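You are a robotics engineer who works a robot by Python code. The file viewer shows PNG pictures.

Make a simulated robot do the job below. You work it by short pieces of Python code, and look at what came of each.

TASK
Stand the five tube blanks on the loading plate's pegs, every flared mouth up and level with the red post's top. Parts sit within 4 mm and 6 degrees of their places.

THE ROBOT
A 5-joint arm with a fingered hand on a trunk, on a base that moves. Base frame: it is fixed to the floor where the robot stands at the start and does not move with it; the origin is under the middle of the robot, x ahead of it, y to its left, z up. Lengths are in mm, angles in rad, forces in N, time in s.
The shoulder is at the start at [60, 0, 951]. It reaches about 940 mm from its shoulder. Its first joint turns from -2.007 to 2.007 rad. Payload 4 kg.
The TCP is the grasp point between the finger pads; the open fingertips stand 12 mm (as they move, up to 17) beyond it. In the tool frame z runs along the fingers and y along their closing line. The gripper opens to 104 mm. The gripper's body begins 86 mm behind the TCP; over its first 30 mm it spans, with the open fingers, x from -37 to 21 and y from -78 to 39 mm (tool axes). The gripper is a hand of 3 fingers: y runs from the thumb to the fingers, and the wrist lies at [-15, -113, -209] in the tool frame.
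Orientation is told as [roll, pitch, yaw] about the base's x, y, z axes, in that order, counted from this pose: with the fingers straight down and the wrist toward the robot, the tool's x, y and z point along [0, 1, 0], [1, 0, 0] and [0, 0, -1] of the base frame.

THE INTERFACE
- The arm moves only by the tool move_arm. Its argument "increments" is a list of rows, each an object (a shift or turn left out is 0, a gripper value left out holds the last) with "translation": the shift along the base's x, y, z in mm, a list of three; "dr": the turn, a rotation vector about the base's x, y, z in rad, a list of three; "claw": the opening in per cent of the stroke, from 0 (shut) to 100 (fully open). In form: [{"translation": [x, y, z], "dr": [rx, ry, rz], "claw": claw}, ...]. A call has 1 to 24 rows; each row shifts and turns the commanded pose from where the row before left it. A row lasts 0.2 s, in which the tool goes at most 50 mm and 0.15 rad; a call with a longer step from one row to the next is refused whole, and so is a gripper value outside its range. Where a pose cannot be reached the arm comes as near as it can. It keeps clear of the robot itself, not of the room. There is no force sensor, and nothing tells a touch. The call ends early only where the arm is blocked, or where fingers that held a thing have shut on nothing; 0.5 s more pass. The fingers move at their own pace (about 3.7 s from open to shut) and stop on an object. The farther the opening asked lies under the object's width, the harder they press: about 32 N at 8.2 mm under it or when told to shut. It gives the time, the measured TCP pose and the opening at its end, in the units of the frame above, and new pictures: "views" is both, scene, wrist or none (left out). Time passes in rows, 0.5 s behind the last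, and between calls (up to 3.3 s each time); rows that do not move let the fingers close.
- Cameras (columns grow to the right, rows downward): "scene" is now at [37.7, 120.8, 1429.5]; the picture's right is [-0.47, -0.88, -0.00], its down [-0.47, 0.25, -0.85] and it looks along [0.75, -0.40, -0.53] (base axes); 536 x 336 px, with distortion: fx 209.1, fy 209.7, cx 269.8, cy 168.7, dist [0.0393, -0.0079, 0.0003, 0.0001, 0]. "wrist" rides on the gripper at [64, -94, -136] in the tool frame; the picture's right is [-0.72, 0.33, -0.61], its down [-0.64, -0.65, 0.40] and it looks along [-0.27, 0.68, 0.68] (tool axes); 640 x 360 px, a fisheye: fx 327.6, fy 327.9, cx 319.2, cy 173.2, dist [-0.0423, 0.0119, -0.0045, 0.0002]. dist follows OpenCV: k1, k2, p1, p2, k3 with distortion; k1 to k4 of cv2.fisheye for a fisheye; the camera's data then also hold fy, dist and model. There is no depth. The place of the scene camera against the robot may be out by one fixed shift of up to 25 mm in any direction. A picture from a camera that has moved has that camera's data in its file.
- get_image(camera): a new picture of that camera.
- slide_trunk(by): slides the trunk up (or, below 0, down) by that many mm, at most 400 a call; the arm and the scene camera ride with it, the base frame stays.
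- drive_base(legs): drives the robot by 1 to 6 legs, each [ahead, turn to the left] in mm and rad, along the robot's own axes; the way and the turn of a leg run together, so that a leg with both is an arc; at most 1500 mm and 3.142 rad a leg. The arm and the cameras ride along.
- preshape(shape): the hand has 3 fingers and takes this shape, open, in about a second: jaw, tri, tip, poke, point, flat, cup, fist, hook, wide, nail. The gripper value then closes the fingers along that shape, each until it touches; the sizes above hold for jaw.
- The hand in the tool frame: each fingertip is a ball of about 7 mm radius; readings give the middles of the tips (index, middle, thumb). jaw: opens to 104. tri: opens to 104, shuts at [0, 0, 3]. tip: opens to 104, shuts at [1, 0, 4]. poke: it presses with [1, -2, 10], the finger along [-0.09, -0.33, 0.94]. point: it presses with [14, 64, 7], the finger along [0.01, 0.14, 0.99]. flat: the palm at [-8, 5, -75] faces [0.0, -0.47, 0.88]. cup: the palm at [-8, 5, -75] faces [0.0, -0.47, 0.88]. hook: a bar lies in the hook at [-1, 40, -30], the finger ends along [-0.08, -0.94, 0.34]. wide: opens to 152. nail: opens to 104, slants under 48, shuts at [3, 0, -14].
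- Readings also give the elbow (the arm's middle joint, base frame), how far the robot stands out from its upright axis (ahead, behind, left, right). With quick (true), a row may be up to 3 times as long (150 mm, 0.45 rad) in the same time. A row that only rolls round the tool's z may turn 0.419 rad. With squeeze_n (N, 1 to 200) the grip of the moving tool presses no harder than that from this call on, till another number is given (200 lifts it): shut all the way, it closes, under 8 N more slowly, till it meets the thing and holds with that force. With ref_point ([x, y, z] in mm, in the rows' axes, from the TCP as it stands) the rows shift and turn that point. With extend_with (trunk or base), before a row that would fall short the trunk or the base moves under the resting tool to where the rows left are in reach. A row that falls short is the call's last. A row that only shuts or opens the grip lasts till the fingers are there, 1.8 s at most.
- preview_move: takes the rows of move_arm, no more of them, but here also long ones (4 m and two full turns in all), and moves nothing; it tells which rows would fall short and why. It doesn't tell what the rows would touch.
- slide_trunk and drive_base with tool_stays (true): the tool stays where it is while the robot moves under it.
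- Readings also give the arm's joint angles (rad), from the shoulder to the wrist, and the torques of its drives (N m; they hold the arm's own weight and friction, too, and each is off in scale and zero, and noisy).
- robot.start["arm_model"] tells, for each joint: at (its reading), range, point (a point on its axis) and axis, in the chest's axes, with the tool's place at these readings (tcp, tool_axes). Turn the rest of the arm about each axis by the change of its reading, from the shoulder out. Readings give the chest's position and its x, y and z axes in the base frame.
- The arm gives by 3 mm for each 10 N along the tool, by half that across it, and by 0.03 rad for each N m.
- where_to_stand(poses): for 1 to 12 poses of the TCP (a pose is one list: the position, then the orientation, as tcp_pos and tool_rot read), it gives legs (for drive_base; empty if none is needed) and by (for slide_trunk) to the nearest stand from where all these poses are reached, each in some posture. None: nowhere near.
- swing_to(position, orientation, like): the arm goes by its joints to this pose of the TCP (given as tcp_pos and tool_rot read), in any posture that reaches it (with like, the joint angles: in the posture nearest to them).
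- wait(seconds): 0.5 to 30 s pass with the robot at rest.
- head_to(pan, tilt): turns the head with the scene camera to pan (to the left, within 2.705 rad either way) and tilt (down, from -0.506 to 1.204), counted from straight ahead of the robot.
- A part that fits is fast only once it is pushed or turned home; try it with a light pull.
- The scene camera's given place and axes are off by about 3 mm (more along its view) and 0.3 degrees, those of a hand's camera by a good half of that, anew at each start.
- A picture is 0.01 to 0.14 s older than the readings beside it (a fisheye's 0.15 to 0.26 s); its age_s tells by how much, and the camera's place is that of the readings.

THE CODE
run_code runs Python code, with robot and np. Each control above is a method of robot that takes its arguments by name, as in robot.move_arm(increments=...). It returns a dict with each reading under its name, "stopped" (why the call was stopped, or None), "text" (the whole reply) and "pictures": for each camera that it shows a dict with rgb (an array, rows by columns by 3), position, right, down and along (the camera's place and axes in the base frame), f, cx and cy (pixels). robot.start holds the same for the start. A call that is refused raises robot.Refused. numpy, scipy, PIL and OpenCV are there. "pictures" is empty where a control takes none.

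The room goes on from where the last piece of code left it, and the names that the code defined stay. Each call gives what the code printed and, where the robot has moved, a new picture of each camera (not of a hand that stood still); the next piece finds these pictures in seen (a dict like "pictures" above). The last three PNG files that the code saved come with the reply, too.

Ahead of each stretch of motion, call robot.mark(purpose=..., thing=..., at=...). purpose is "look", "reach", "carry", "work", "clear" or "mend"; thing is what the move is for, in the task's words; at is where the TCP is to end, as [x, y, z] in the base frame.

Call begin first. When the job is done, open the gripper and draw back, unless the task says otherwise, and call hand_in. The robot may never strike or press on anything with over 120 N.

Request:
begin()

```text
The code runs in /workdir/runs/start0.
clock: 0.0
tcp_pos: [308.1, -571.7, 1202.5]
tool_rot: [0.006, 0.001, -1.194]
finger_gap: 103.7
shape: jaw
fingertips: [[6.4, 58.0, 3.3], [-11.8, 58.9, 4.4], [0.2, -58.8, 2.4]]
joint angles: [1.187, 0.545, 0.0, 0.569, 0.0, 1.382, 0.01]
joint torques: [1.37, -12.47, -0.05, -8.2, -0.02, -0.64, 0.09]
elbow: [141.1, -193.0, 1224.6]
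trunk travel left (down, up): [-464.0, 526.0]
robot x, y, heading: [2.0, -2.8, -0.005]
stands out: [345.0, 286.0, 326.0, 650.0]
chest position: [0.3, -0.4, 951.2]
chest axes: [[1.0, 0.0, 0.0], [0.0, 1.0, 0.0001], [0.0, -0.0001, 1.0]]
head pan, tilt: [-0.489, 0.56]
at 0 s; pictures: scene, wrist
```

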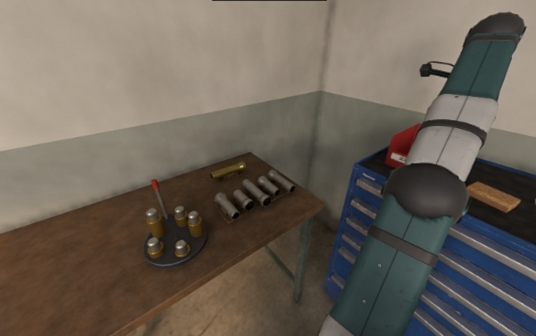

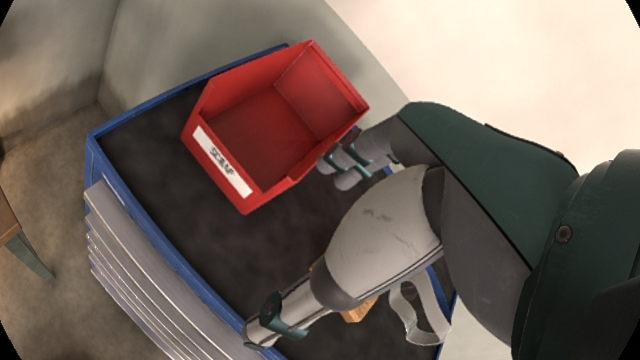

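```python
from PIL import Image
import cv2
s=robot.start
print({k:v for k,v in s.items() if k not in('pictures','text')})
for k,p in s['pictures'].items():
    print(k,{a:b for a,b in p.items() if a!='rgb'})
def crop(p,box,z,name):
    im=Image.fromarray(p['rgb'] if isinstance(p,dict) else p).crop(box)
    im.resize((im.width*z,im.height*z),Image.BICUBIC).save(name)
crop(s['pictures']['scene'],(120,140,330,280),6,'a.png')
```

```text
{'stopped': None, 'clock': 0.0, 'tcp_pos': [308.1, -571.7, 1202.5], 'tool_rot': [0.006, 0.001, -1.194], 'finger_gap': 103.7, 'shape': 'jaw', 'fingertips': [[6.4, 58.0, 3.3], [-11.8, 58.9, 4.4], [0.2, -58.8, 2.4]], 'joint angles': [1.187, 0.545, 0.0, 0.569, 0.0, 1.382, 0.01], 'joint torques': [1.37, -12.47, -0.05, -8.2, -0.02, -0.64, 0.09], 'elbow': [141.1, -193.0, 1224.6], 'trunk travel left (down, up)': [-464.0, 526.0], 'robot x, y, heading': [2.0, -2.8, -0.005], 'stands out': [345.0, 286.0, 326.0, 650.0], 'chest position': [0.3, -0.4, 951.2], 'chest axes': [[1.0, 0.0, 0.0], [0.0, 1.0, 0.0001], [0.0, -0.0001, 1.0]], 'head pan, tilt': [-0.489, 0.56], 'arm_model': {'at': [1.18682, 0.54507, 0.0, 0.5688, 0.0, 1.38178, 0.01065], 'range': [[-1.95477, 1.95477], [-0.31416, 2.70526], [0.0, 0.0], [0.03491, 2.56563], [0.0, 0.0], [-2.00713, 2.00713], [-3.00197, 3.00197]], 'point': [[60.0, 0.1, -99.9], [60.0, 0.1, 0.1], [79.8, -48.9, 87.1], [137.9, -192.7, 270.9], [169.9, -271.8, 354.5], [250.9, -472.5, 460.9], [266.7, -511.6, 405.0]], 'axis': [[0.0, -0.0001, -1.0], [0.9272, 0.3746, 0.0], [0.0, 0.0, 0.0], [0.9272, 0.3746, 0.0], [0.0, 0.0, 0.0], [0.9272, 0.3746, 0.0], [0.2255, -0.5581, -0.7985]], 'slides': [False, False, False, False, False, False, False], 'tcp': [307.8, -572.1, 251.8], 'tool_axes': [[0.9303, 0.3666, 0.0064], [0.3666, -0.9304, 0.0001],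 [0.006, 0.0022, -1.0]]}}
scene {'position': array([  37.7,  120.8, 1429.5]), 'right': array([-4.700e-01, -8.827e-01, -1.000e-04]), 'down': array([-0.4694,  0.25  , -0.8469]), 'along': array([ 0.7475, -0.398 , -0.5318]), 'f': 209.1, 'cx': 269.8, 'cy': 168.7, 'fy': 209.7, 'dist': array([ 0.0393, -0.0079,  0.0003,  0.0001,  0.    ]), 'model': 'radial', 'age_s': 0.026}
wrist {'position': array([ 331.4, -462.1, 1338.9]), 'right': array([-0.5543, -0.5695,  0.607 ]), 'down': array([-0.8323,  0.3742, -0.409 ]), 'along': array([ 0.0058, -0.7319, -0.6814]), 'f': 327.6, 'cx': 319.2, 'cy': 173.2, 'fy': 327.9, 'dist': array([-0.0423,  0.0119, -0.0045,  0.0002]), 'model': 'fisheye', 'age_s': 0.179}
at 0 s; pictures: a.png
```

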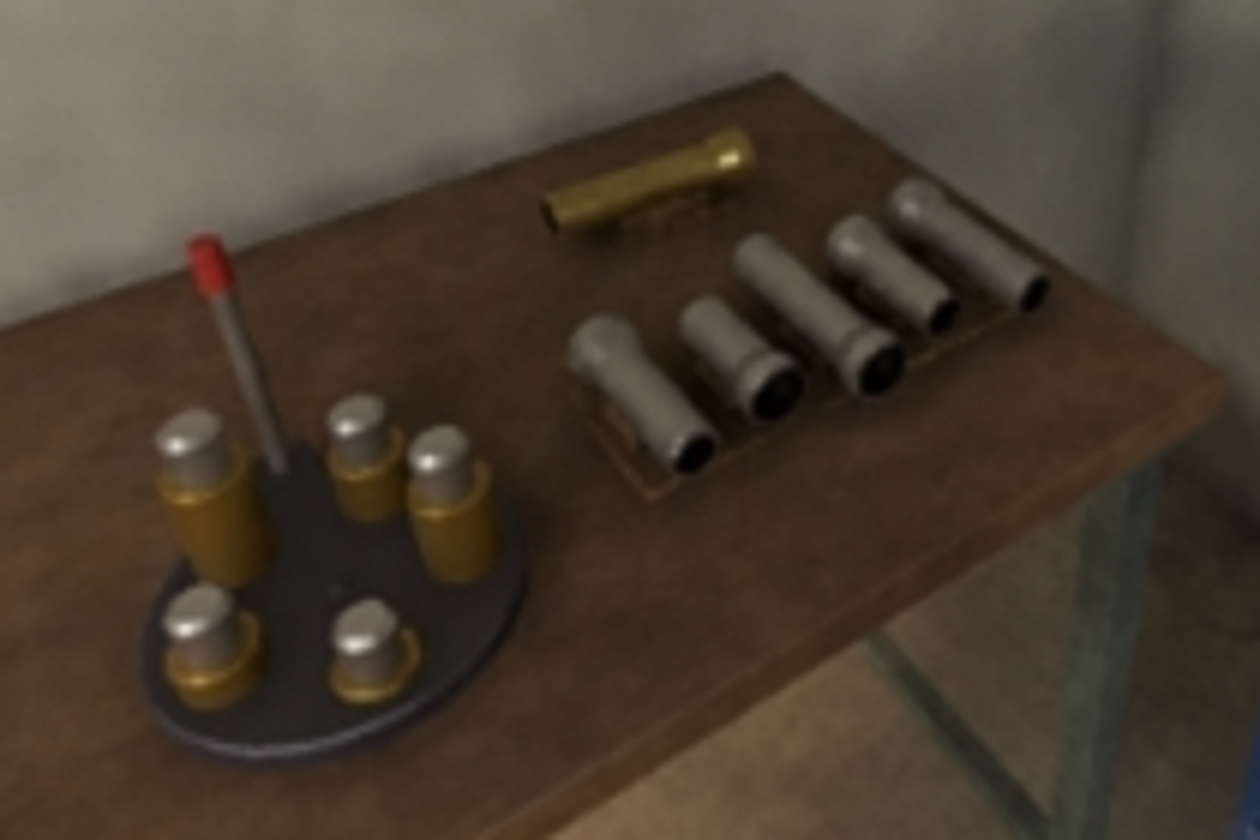

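```python
from scipy.spatial.transform import Rotation as Rot
from scipy.optimize import least_squares
np.set_printoptions(precision=3,suppress=True,linewidth=160)
def camR(p):
    R=np.array([p['right'],p['down'],p['along']],float)
    u,_,vt=np.linalg.svd(R); return u@vt
def Kmat(p): return np.array([[p['f'],0,p['cx']],[0,p['fy'],p['cy']],[0,0,1.]])
def proj(p,X):
    X=np.atleast_2d(np.array(X,float)); c=(X-p['position'])@camR(p).T
    d=p['dist']
    if p['model']=='fisheye':
        r=np.hypot(c[:,0],c[:,1])+1e-12; th=np.arctan2(r,c[:,2])
        td=th*(1+d[0]*th**2+d[1]*th**4+d[2]*th**6+d[3]*th**8)
        x=c[:,0]/r*td;y=c[:,1]/r*td
    else:
        a=c[:,0]/c[:,2];b=c[:,1]/c[:,2];r2=a*a+b*b;k=1+d[0]*r2+d[1]*r2**2+d[4]*r2**3
        x=a*k+2*d[2]*a*b+d[3]*(r2+2*a*a);y=b*k+d[2]*(r2+2*b*b)+2*d[3]*a*b
    return np.c_[p['f']*x+p['cx'],p['fy']*y+p['cy']]
def ray(p,uv):
    uv=np.array(uv,float).reshape(-1,1,2)
    if p['model']=='fisheye': n=cv2.fisheye.undistortPoints(uv,Kmat(p),np.array(p['dist'],float))
    else: n=cv2.undistortPoints(uv,Kmat(p),np.array(p['dist'],float))
    n=n.reshape(-1,2); v=np.c_[n,np.ones(len(n))]@camR(p)
    return v/np.linalg.norm(v,axis=1)[:,None]
def onz(p,uv,z):
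    v=ray(p,uv); t=(z-p['position'][2])/v[:,2]; return p['position']+v*t[:,None]
def tri(obs):
    A=np.zeros((3,3));b=np.zeros(3)
    for p,uv in obs:
        v=ray(p,uv)[0];M=np.eye(3)-np.outer(v,v);A+=M;b+=M@p['position']
    X=np.linalg.solve(A,b); return X,[ (proj(p,X)[0]-uv).round(1).tolist() for p,uv in obs]
S0=s['pictures']['scene'];W0=s['pictures']['wrist']
crop(W0,(0,170,120,310),6,'b.png')
crop(S0,(240,180,360,320),6,'c.png')
print(tri([(S0,(323.8,203)),(W0,(19,224))]))
print(tri([(S0,(297,302)),(W0,(53,283))]))
```

```text
(array([ 525.057, -408.014,  824.349]), [[1.7, 1.3], [-3.6, -3.9]])
(array([ 553.13 , -356.955,   11.015]), [[1.5, 1.2], [-2.2, -1.7]])
at 0 s; pictures: b.png, c.png
```

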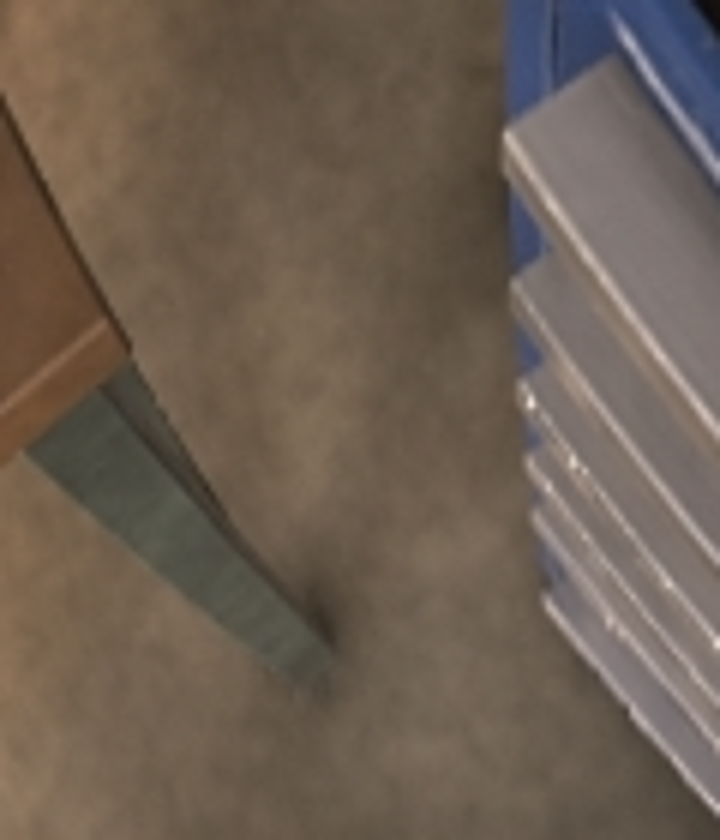

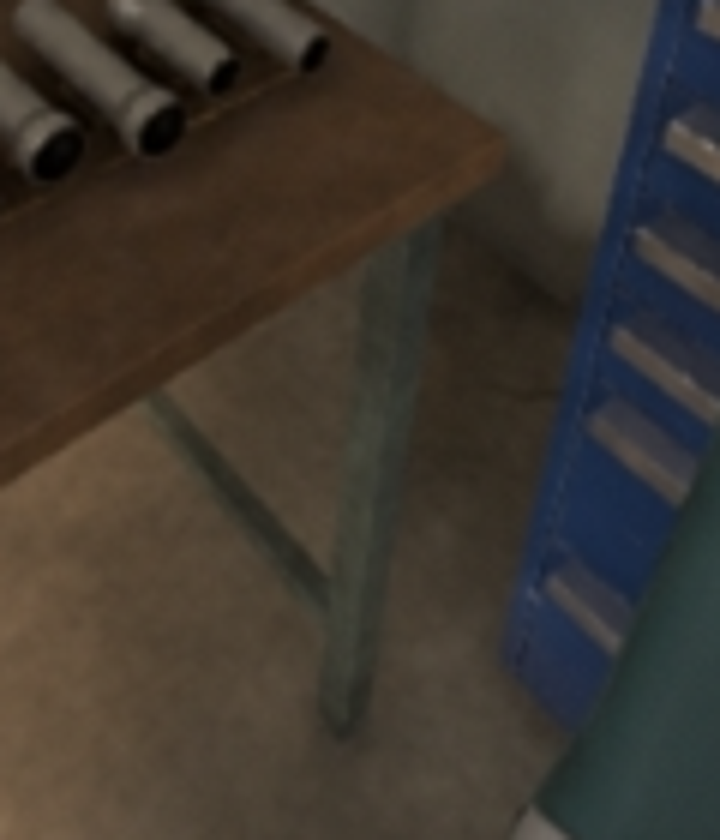

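```python
def c2p(pts,box,z): return (np.array(pts,float)+0.5)/z-0.5+np.array(box[:2])
B=(120,140)
print(tri([(S0,c2p((503,135),(240,180),6)),(W0,c2p((107,317),(0,170),6))]))
zt=830
print('table',onz(S0,c2p([(1225,378),(780,72),(0,330),(480,835)],B,6),zt))
tn=[(692,453),(777,393),(881,368),(940,316),(1033,293)]
tf=[(603,345),(705,320),(757,257),(853,243),(915,203)]
a=onz(S0,c2p(tn,B,6),zt+35);b=onz(S0,c2p(tf,B,6),zt+35)
print(a,b,np.linalg.norm(a-b,axis=1))
print('pegs base',onz(S0,c2p([(233,555),(372,495),(460,555),(220,680),(376,670),(280,468),(338,590)],B,6),zt+10))
print('rack',onz(S0,c2p([(650,497),(572,395),(1030,315)],B,6),zt+5))
print('brass',onz(S0,c2p([(550,215),(745,148)],B,6),zt+35))
print(s['text'])
```

```text
(array([ 526.986, -406.77 ,  828.476]), [[1.7, 1.3], [-3.6, -3.9]])
table [[ 532.241 -403.781  830.   ]
 [1114.673 -310.763  830.   ]
 [1003.98   362.019  830.   ]
 [ 445.797  135.471  830.   ]]
[[ 605.09   -33.227  865.   ]
 [ 630.682 -101.656  865.   ]
 [ 620.381 -173.788  865.   ]
 [ 650.38  -236.835  865.   ]
 [ 641.691 -310.474  865.   ]] [[ 732.873  -14.622  865.   ]
 [ 725.423  -86.604  865.   ]
 [ 778.83  -148.587  865.   ]
 [ 760.847 -221.599  865.   ]
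 [ 787.663 -291.162  865.   ]] [129.13   95.93  160.44  111.513 147.244]
pegs base [[680.098 226.453 840.   ]
 [690.692 147.817 840.   ]
 [616.075 109.518 840.   ]
 [591.044 238.264 840.   ]
 [557.604 164.925 840.   ]
 [742.832 195.462 840.   ]
 [623.513 175.868 840.   ]]
rack [[ 611.335   -4.92   835.   ]
 [ 727.648   12.662  835.   ]
 [ 652.067 -316.514  835.   ]]
brass [[ 910.254  -24.253  865.   ]
 [ 934.163 -201.521  865.   ]]
clock: 0.0
tcp_pos: [308.1, -571.7, 1202.5]
tool_rot: [0.006, 0.001, -1.194]
finger_gap: 103.7
shape: jaw
fingertips: [[6.4, 58.0, 3.3], [-11.8, 58.9, 4.4], [0.2, -58.8, 2.4]]
joint angles: [1.187, 0.545, 0.0, 0.569, 0.0, 1.382, 0.01]
joint torques: [1.37, -12.47, -0.05, -8.2, -0.02, -0.64, 0.09]
elbow: [141.1, -193.0, 1224.6]
trunk travel left (down, up): [-464.0, 526.0]
robot x, y, heading: [2.0, -2.8, -0.005]
stands out: [345.0, 286.0, 326.0, 650.0]
chest position: [0.3, -0.4, 951.2]
chest axes: [[1.0, 0.0, 0.0], [0.0, 1.0, 0.0001], [0.0, -0.0001, 1.0]]
head pan, tilt: [-0.489, 0.56]
at 0 s; pictures: none, as the robot has not moved
```

```python
from PIL import ImageDraw
R0=np.array([[0,1,0],[1,0,0],[0,0,-1.]]).T
def rot2R(r): return Rot.from_euler('xyz',r).as_matrix()@R0
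def R2rot(R): return Rot.from_matrix(R@R0.T).as_euler('xyz')
print(rot2R(s['tool_rot']).T)
def show(p,box,z,name,pts=None,lines=None,gain=1.0,gamma=1.0):
    a=p['rgb'].astype(float)/255
    a=(np.clip(a*gain,0,1)**gamma*255).astype(np.uint8)
    im=Image.fromarray(a).crop(box); im=im.resize((im.width*z,im.height*z),Image.BICUBIC)
    d=ImageDraw.Draw(im)
    f=lambda X:(proj(p,X)-np.array(box[:2])+0.5)*z-0.5
    if pts is not None:
        for u,v in f(pts): d.ellipse([u-2,v-2,u+2,v+2],fill=(0,255,0))
    for L in (lines or []):
        d.line([tuple(x) for x in f(L)],fill=(0,255,255),width=1)
    im.save(name)
Rs=rot2R(s['tool_rot']);ps=np.array(s['tcp_pos'])
T=lambda P:np.array(P,float)@Rs.T+ps
lines=[T([[9,y,z] for z in range(-100,11,10)]) for y in (20,40,60,80)]+[T([[9,y,z] for y in range(20,81,10)]) for z in range(-100,1,20)]
show(W0,(290,70,520,220),5,'a.png',pts=T(s['fingertips']),lines=lines,gamma=0.7)
show(W0,(0,0,640,360),2,'b.png',pts=T(s['fingertips']),gamma=0.7)
```

```text
[[ 0.93   0.368  0.006]
 [ 0.368 -0.93  -0.001]
 [ 0.005  0.003 -1.   ]]
at 0 s; pictures: a.png, b.png
```

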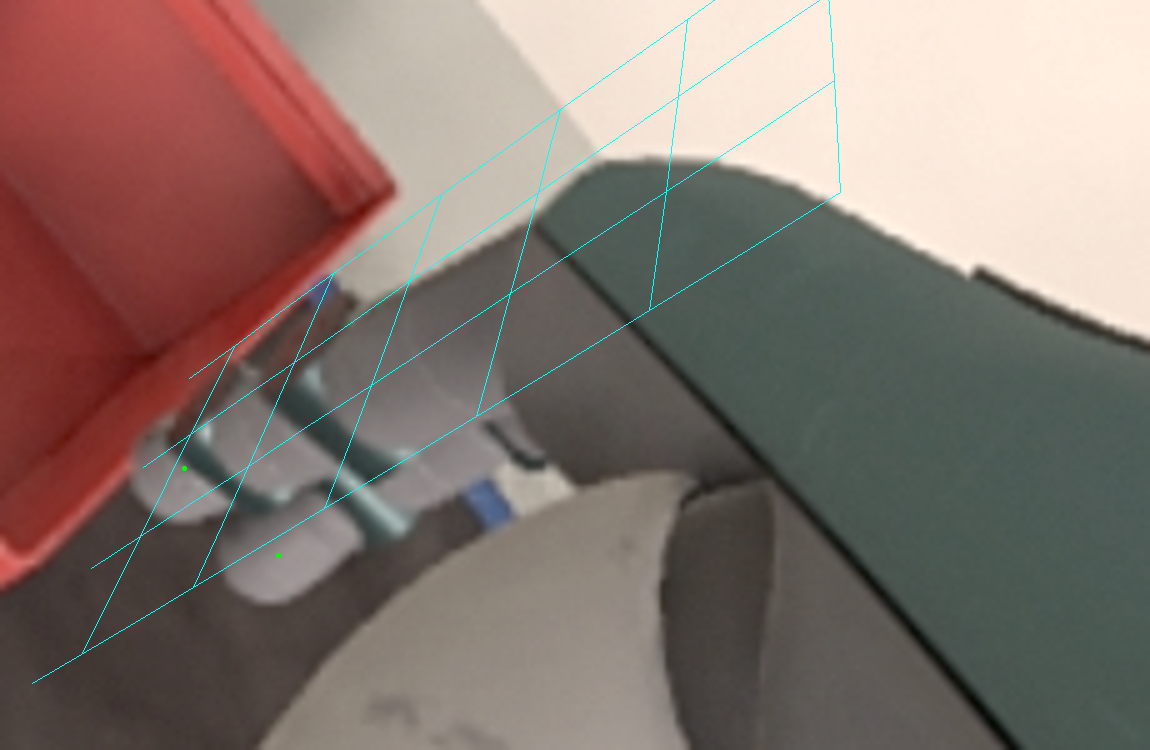

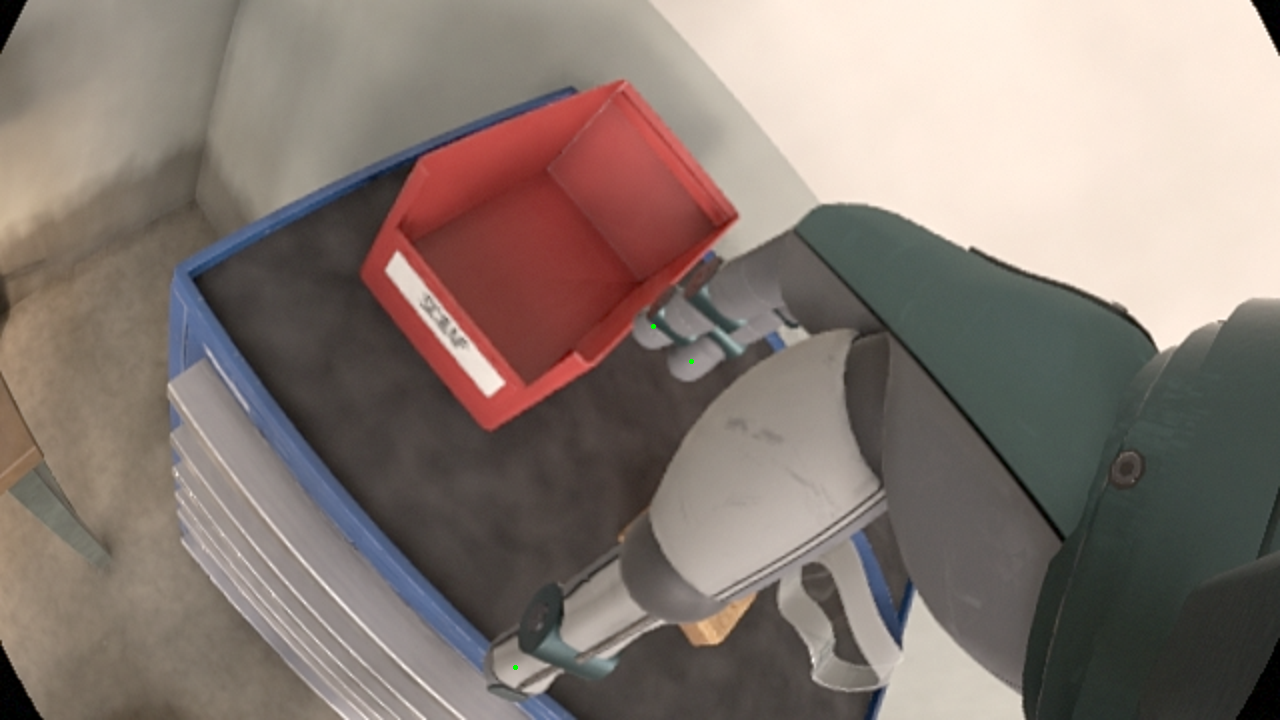

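```python
AM=s['arm_model'];JI=[0,1,3,5,6]
qa=np.array(AM['at'])[JI];PT=np.array(AM['point'])[JI];AX=np.array(AM['axis'])[JI];AX/=np.linalg.norm(AX,axis=1)[:,None]
RG=np.array(AM['range'])[JI]
u_,_,v_=np.linalg.svd(np.array(AM['tool_axes']).T);RT0=u_@v_
st=dict(s)
def upd(r):
    for k,v in r.items():
        if k not in('pictures',): st[k]=v
    return r
def chest(): return np.array(st['chest position'],float),np.array(st['chest axes'],float).T
def qnow(): return np.array(st['joint angles'])[JI]
def pose(): return np.array(st['tcp_pos'],float),rot2R(st['tool_rot'])
def fk(q,ch=None,allp=False):
    cp,cR=ch or chest()
    R=np.eye(3);t=np.zeros(3);P=[]
    for i in range(5):
        P.append(cR@(R@PT[i]+t)+cp)
        Ri=Rot.from_rotvec(AX[i]*(q[i]-qa[i])).as_matrix()
        t=t+R@(PT[i]-Ri@PT[i]);R=R@Ri
    p=cR@(R@np.array(AM['tcp'])+t)+cp
    return (p,cR@R@RT0,np.array(P)) if allp else (p,cR@R@RT0)
A_T=RT0.T@AX[4]
print('roll axis in tool',A_T,'pt',RT0.T@(PT[4]-AM['tcp']),RT0.T@(PT[3]-AM['tcp']))
def ik(p,pitch,roll,ch=None,q0=None):
    "pitch: sum of the three pitch joints (pi = roll axis down)"
    cp,cR=ch or chest(); l=cR.T@(np.array(p)-cp)
    x0=[-np.arctan2(l[1],l[0]-60),0.7,1.2] if q0 is None else q0[:3]
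    mk=lambda x:np.array([x[0],x[1],x[2],pitch-x[1]-x[2],roll])
    r=least_squares(lambda x:fk(mk(x),ch)[0]-p,np.clip(x0,[-3,-1,0.0],[3,3,3]),bounds=([-3.1,-1.1,-0.01],[3.1,3.1,3.1]))
    q=mk(r.x); ok=np.linalg.norm(r.fun)<0.5 and np.all(q>RG[:,0]) and np.all(q<RG[:,1])
    return q,ok
def cfg():
    q=qnow(); return np.r_[pose()[0],q[1]+q[2]+q[3],q[4]]
print(fk(qnow()),cfg())
for p,pi,ro in [([520,-380,1060],2.85,0),([600,-200,1030],2.85,0),([600,0,1060],2.85,0)]:
    print(ik(np.array(p,float),pi,ro))
print('cab',tri([(S0,(355,163)),(W0,(89,135))]),tri([(S0,(391,138)),(W0,(182,132))]))
print(onz(S0,[(355,163),(536,250),(470,212)],950))
```

```text
roll axis in tool [0.    0.602 0.799] pt [ -15.079  -71.336 -153.309] [ -15.087 -113.499 -209.215]
(array([ 307.948, -572.508, 1202.872]), array([[ 0.93 ,  0.367,  0.006],
       [ 0.367, -0.93 ,  0.003],
       [ 0.006, -0.   , -1.   ]])) [ 308.1   -571.7   1202.5      2.496    0.01 ]
(array([0.716, 0.569, 0.885, 1.396, 0.   ]), np.True_)
(array([0.381, 0.466, 1.131, 1.253, 0.   ]), np.True_)
(array([0.027, 0.348, 1.22 , 1.281, 0.   ]), np.True_)
cab (array([ 529.062, -548.376,  981.99 ]), [[1.7, 1.1], [-3.9, -4.8]]) (array([ 430.974, -581.238, 1125.18 ]), [[4.1, 1.1], [-12.5, -10.0]])
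[[ 574.682 -597.273  950.   ]
 [  37.707 -662.336  950.   ]
 [ 185.61  -678.08   950.   ]]
at 0 s; pictures: none, as the robot has not moved
```

```python
from scipy.interpolate import PchipInterpolator
def plan(wps,step=42,rstep=0.13,claw=None,start=None,ch=None,ease=True):
    c0=cfg() if start is None else np.array(start,float)
    Wp=np.array([c0]+[np.array(w,float) for w in wps])
    seg=np.maximum(np.linalg.norm(np.diff(Wp[:,:3],axis=0),axis=1)/step,np.linalg.norm(np.diff(Wp[:,3:],axis=0),axis=1)/rstep)+1e-6
    t=np.r_[0,np.cumsum(seg)];f=PchipInterpolator(t,Wp)
    tt=np.linspace(0,t[-1],max(12,int(t[-1]*3)));q=None;PP=[]
    for c in f(tt):
        q,ok=ik(c[:3],c[3],c[4],ch,q);PP.append((c[:3],fk(q,ch)[1]))
        if not ok: print('IK trouble',c,q)
    cost=np.r_[0,np.cumsum([max(np.linalg.norm(b[0]-a[0])/step,Rot.from_matrix(b[1]@a[1].T).magnitude()/rstep)+1e-9 for a,b in zip(PP,PP[1:])])]
    L=cost[-1]
    if ease and L>1.5:
        n=int(np.ceil(L+1.0));w=np.ones(n);w[0]=w[-1]=0.5
    else:
        n=int(np.ceil(L));w=np.ones(n)
    ts=np.interp(np.cumsum(w)/w.sum()*L,cost,tt)
    rows=[];prev=PP[0];q=None;path=[]
    for c in f(ts):
        q,ok=ik(c[:3],c[3],c[4],ch,q);cur=(c[:3],fk(q,ch)[1]);path.append(cur+(q,))
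        rows.append({'translation':(cur[0]-prev[0]).tolist(),'dr':Rot.from_matrix(cur[1]@prev[1].T).as_rotvec().tolist()});prev=cur
    if claw is not None:
        for r in rows: r['claw']=float(claw)
    return rows,path
def brief(r):
    print({k:r.get(k) for k in('stopped','clock','tcp_pos','tool_rot','finger_gap','fingertips','joint angles','joint torques','chest position')})
def go(wps,**k):
    rows,_=plan(wps,**{a:b for a,b in k.items() if a!='squeeze_n'})
    ex={'squeeze_n':k['squeeze_n']} if 'squeeze_n' in k else {}
    for i in range(0,len(rows),24):
        r=upd(robot.move_arm(increments=rows[i:i+24],**ex))
        if r['stopped']: print(r['text']);break
    print(len(rows),'rows');brief(r);print('cfg',cfg());return r
PICS={}
def snap(name):
    w=robot.get_image(camera='wrist');sc=robot.get_image(camera='scene')
    PICS[name]={'w':w['pictures']['wrist'],'s':sc['pictures']['scene'],'pose':pose(),'tips':st['fingertips']}
    return PICS[name]
wps=[[450,-450,1190,2.62,0],[570,-300,1050,2.8,0]]
rows,_=plan(wps,claw=48)
pv=robot.preview_move(increments=rows);print(pv['text'])
```

```text
every row is in reach
fingertips at the last pose, as now bent (base frame): [[619.0, -324.0, 1030.0], [610.0, -339.0, 1029.0], [521.0, -270.0, 1066.0]]
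at 0 s; pictures: scene, wrist
```

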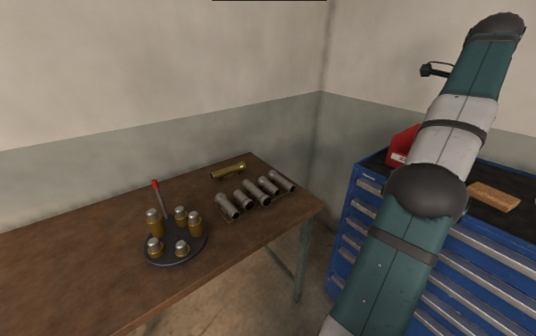

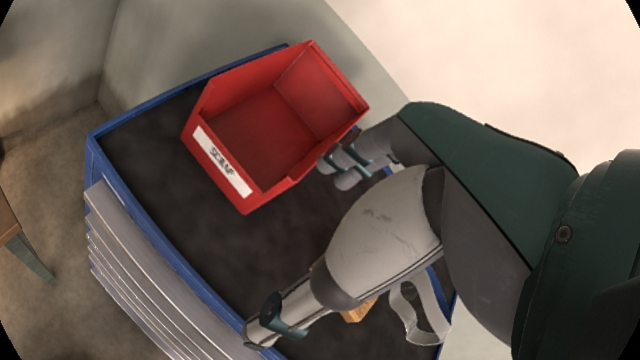

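```python
CW_p=Rs.T@(W0['position']-ps);CW_R=camR(W0)@Rs
print(CW_p,CW_R)
def wcam(p,R):
    c=dict(W0);c['position']=p+R@CW_p;M=CW_R@R.T;c['right'],c['down'],c['along']=M;return c
ends=np.vstack([a,b,[[623,176,840],[743,195,1010]]])
for c in ([570,-300,1050,2.8,0],[570,-300,1000,2.8,0],[540,-280,980,2.7,0],[580,-120,1000,2.8,0],[560,60,1060,2.8,0]):
    q,ok=ik(np.array(c[:3],float),c[3],c[4]);print(c,ok,proj(wcam(*fk(q)),ends).round().astype(int).tolist())
```

```text
[  62.809  -93.475 -135.932] [[-0.721  0.325 -0.612]
 [-0.639 -0.654  0.406]
 [-0.268  0.683  0.679]]
[570, -300, 1050, 2.8, 0] True [[5, 169], [59, 155], [117, 175], [177, 156], [241, 175], [26, 60], [71, 72], [130, 41], [183, 64], [241, 58], [-82, 137], [-101, -12]]
[570, -300, 1000, 2.8, 0] True [[-13, 158], [46, 142], [112, 165], [182, 143], [255, 165], [14, 38], [63, 49], [131, 16], [189, 41], [254, 37], [-98, 125], [-110, -36]]
[540, -280, 980, 2.7, 0] True [[-9, 129], [58, 113], [129, 138], [202, 121], [274, 145], [28, 13], [79, 26], [149, 0], [207, 27], [267, 27], [-103, 100], [-89, -79]]
[580, -120, 1000, 2.8, 0] True [[164, 174], [241, 181], [302, 221], [359, 217], [403, 245], [208, 56], [264, 94], [327, 85], [372, 127], [414, 137], [19, 78], [65, -121]]
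[560, 60, 1060, 2.8, 0] True [[307, 262], [354, 278], [383, 312], [416, 316], [436, 340], [352, 177], [382, 217], [422, 217], [440, 254], [465, 264], [187, 133], [297, -13]]
at 0 s; pictures: none, as the robot has not moved
```

```python
robot.mark(purpose='reach',thing='tube blanks on the rack',at=[565,-250,1000])
r=go([[440,-460,1185,2.6,0],[565,-250,1000,2.72,0]],claw=46)
P1=snap('p1')
show(P1['w'],(0,0,360,240),4,'a.png',gamma=0.75)
```

```text
13 rows
{'stopped': None, 'clock': 3.1, 'tcp_pos': [564.3, -250.1, 1001.7], 'tool_rot': [0.001, 0.222, -0.486], 'finger_gap': 47.3, 'fingertips': [[5.9, 30.5, 4.1], [-11.6, 30.9, 3.9], [0.1, -32.3, 2.7]], 'joint angles': [0.487, 0.325, 0.0, 1.438, 0.0, 0.956, 0.002], 'joint torques': [1.07, -10.35, 0.12, -9.46, -0.03, -0.31, 0.04], 'chest position': [0.2, -0.3, 951.2]}
cfg [ 564.3   -250.1   1001.7      2.719    0.002]
at 3 s; pictures: scene, wrist, a.png
```

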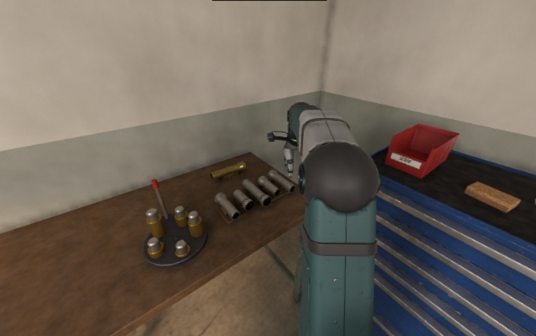

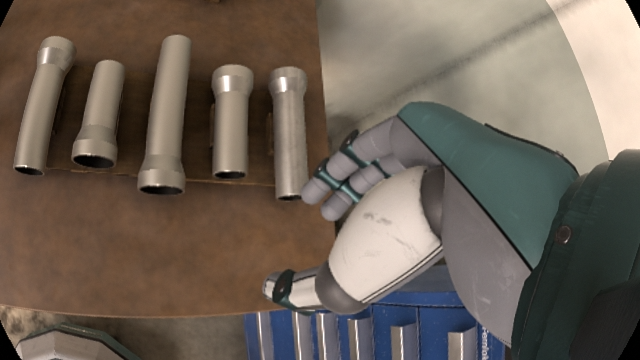

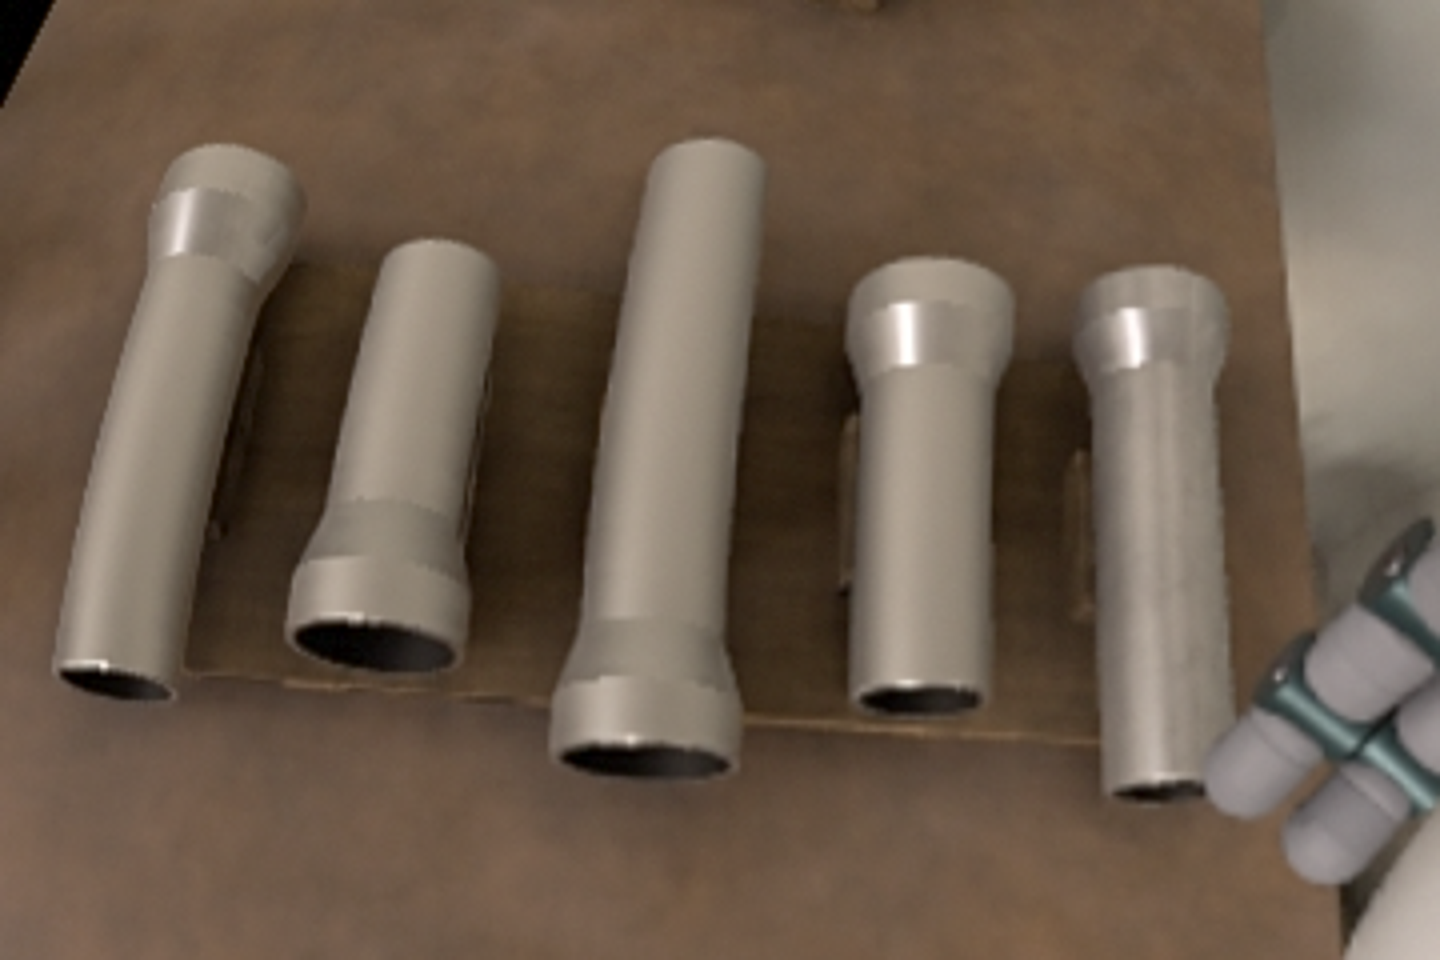

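```python
robot.mark(purpose='reach',thing='tube blanks at the left end of the rack',at=[560,-30,1005])
r=go([[560,-30,1005,2.66,0]])
P2=snap('p2')
show(P2['w'],(0,0,400,260),4,'a.png',gamma=0.75)
```

```text
7 rows
{'stopped': None, 'clock': 5.2, 'tcp_pos': [558.9, -31.3, 1002.6], 'tool_rot': [-0.001, 0.166, -0.089], 'finger_gap': 47.3, 'fingertips': [[5.9, 30.5, 4.1], [-11.6, 30.9, 3.9], [0.1, -32.3, 2.7]], 'joint angles': [0.091, 0.099, 0.0, 1.738, 0.0, 0.826, -0.002], 'joint torques': [1.27, -8.45, -0.23, -8.96, -0.04, -0.54, 0.16], 'chest position': [0.3, -0.2, 951.2]}
cfg [ 558.9    -31.3   1002.6      2.663   -0.002]
at 5 s; pictures: scene, wrist, a.png
```

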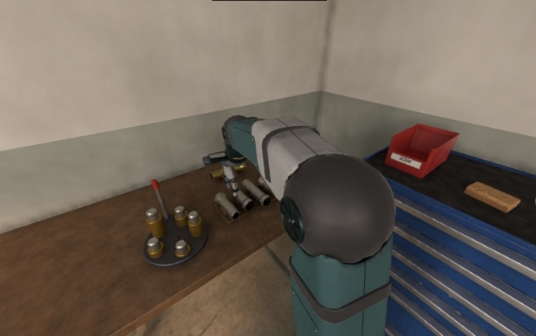

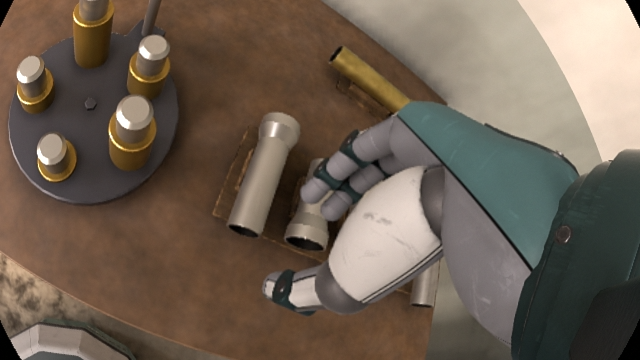

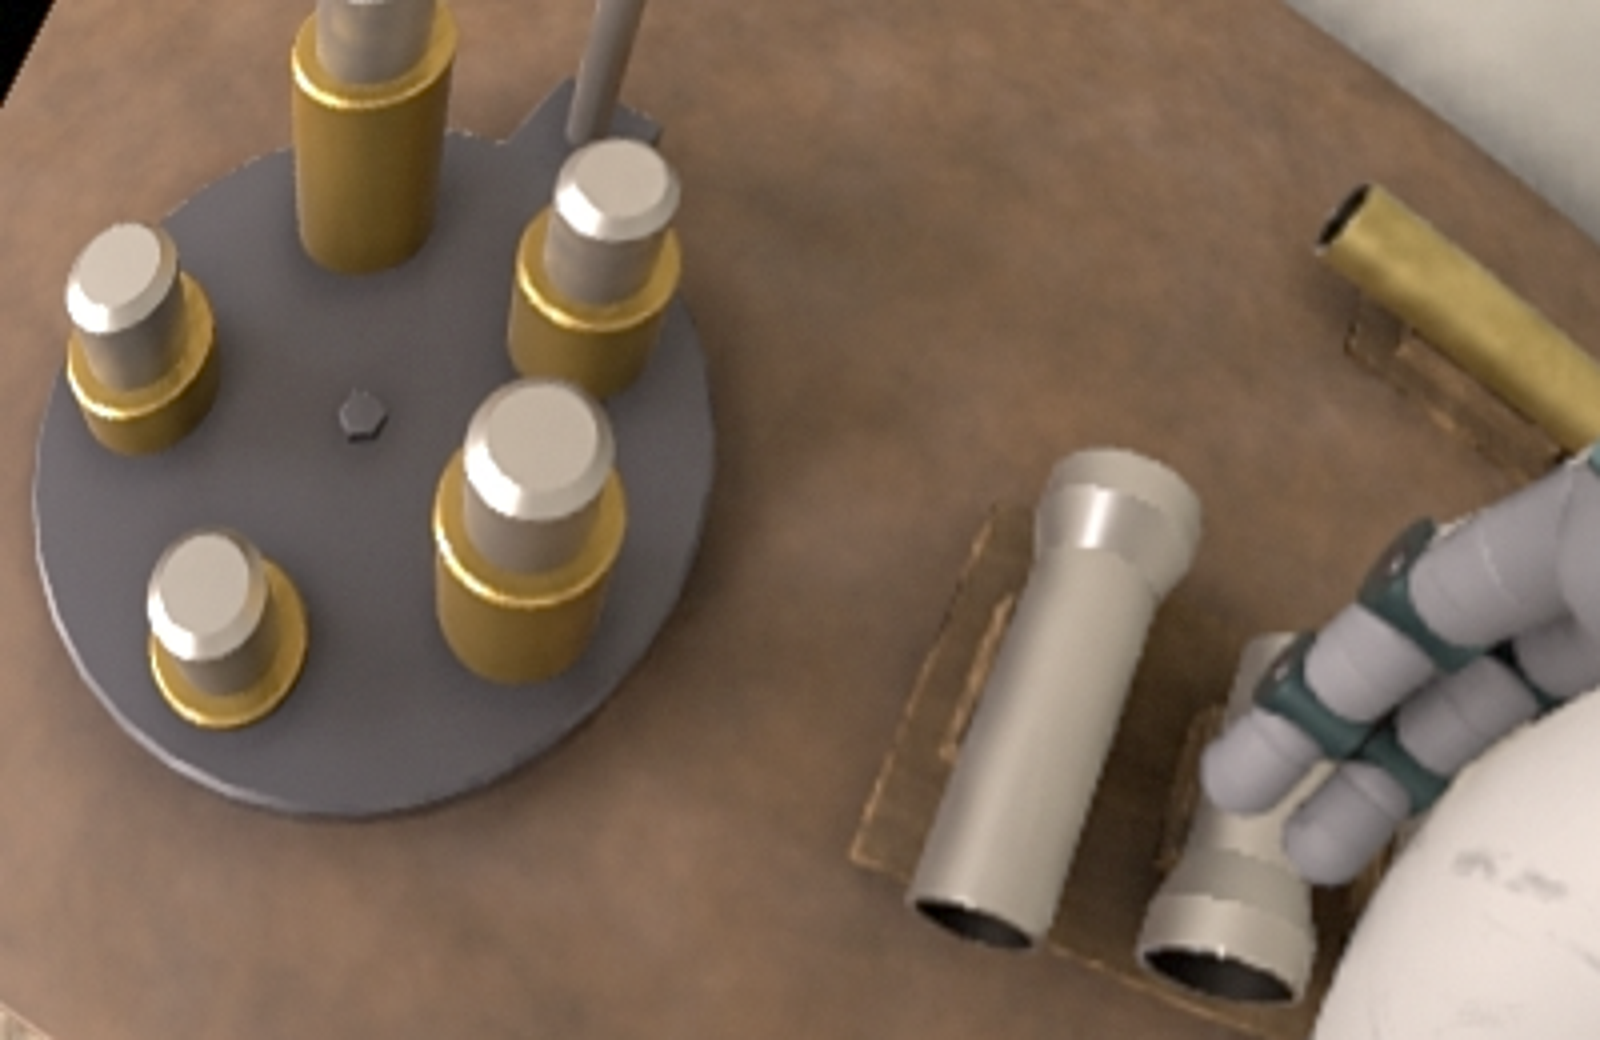

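```python
w1,w2=P1['w'],P2['w']
q4=lambda p:c2p(p,(0,0),4)
print(tri([(w1,q4((116,683))),(w2,q4((975,922)))]))
print(tri([(w1,q4((376,645))),(w2,q4((1221,974)))]))
print(tri([(w1,q4((1168,787))),(w2,(421,305))]))
show(w2,(200,100,345,260),7,'a.png',gamma=0.6)
show(w1,(195,55,335,215),7,'b.png',gamma=0.6)
show(w1,(0,25,140,185),7,'c.png',gamma=0.6)
```

```text
(array([592.76 , -38.124, 850.098]), [[-0.0, 0.4], [0.1, -0.3]])
(array([ 617.797, -104.832,  850.355]), [[-0.0, 0.6], [0.2, -0.4]])
(array([ 629.257, -313.449,  849.342]), [[0.0, 1.1], [0.2, -0.8]])
at 5 s; pictures: a.png, b.png, c.png
```

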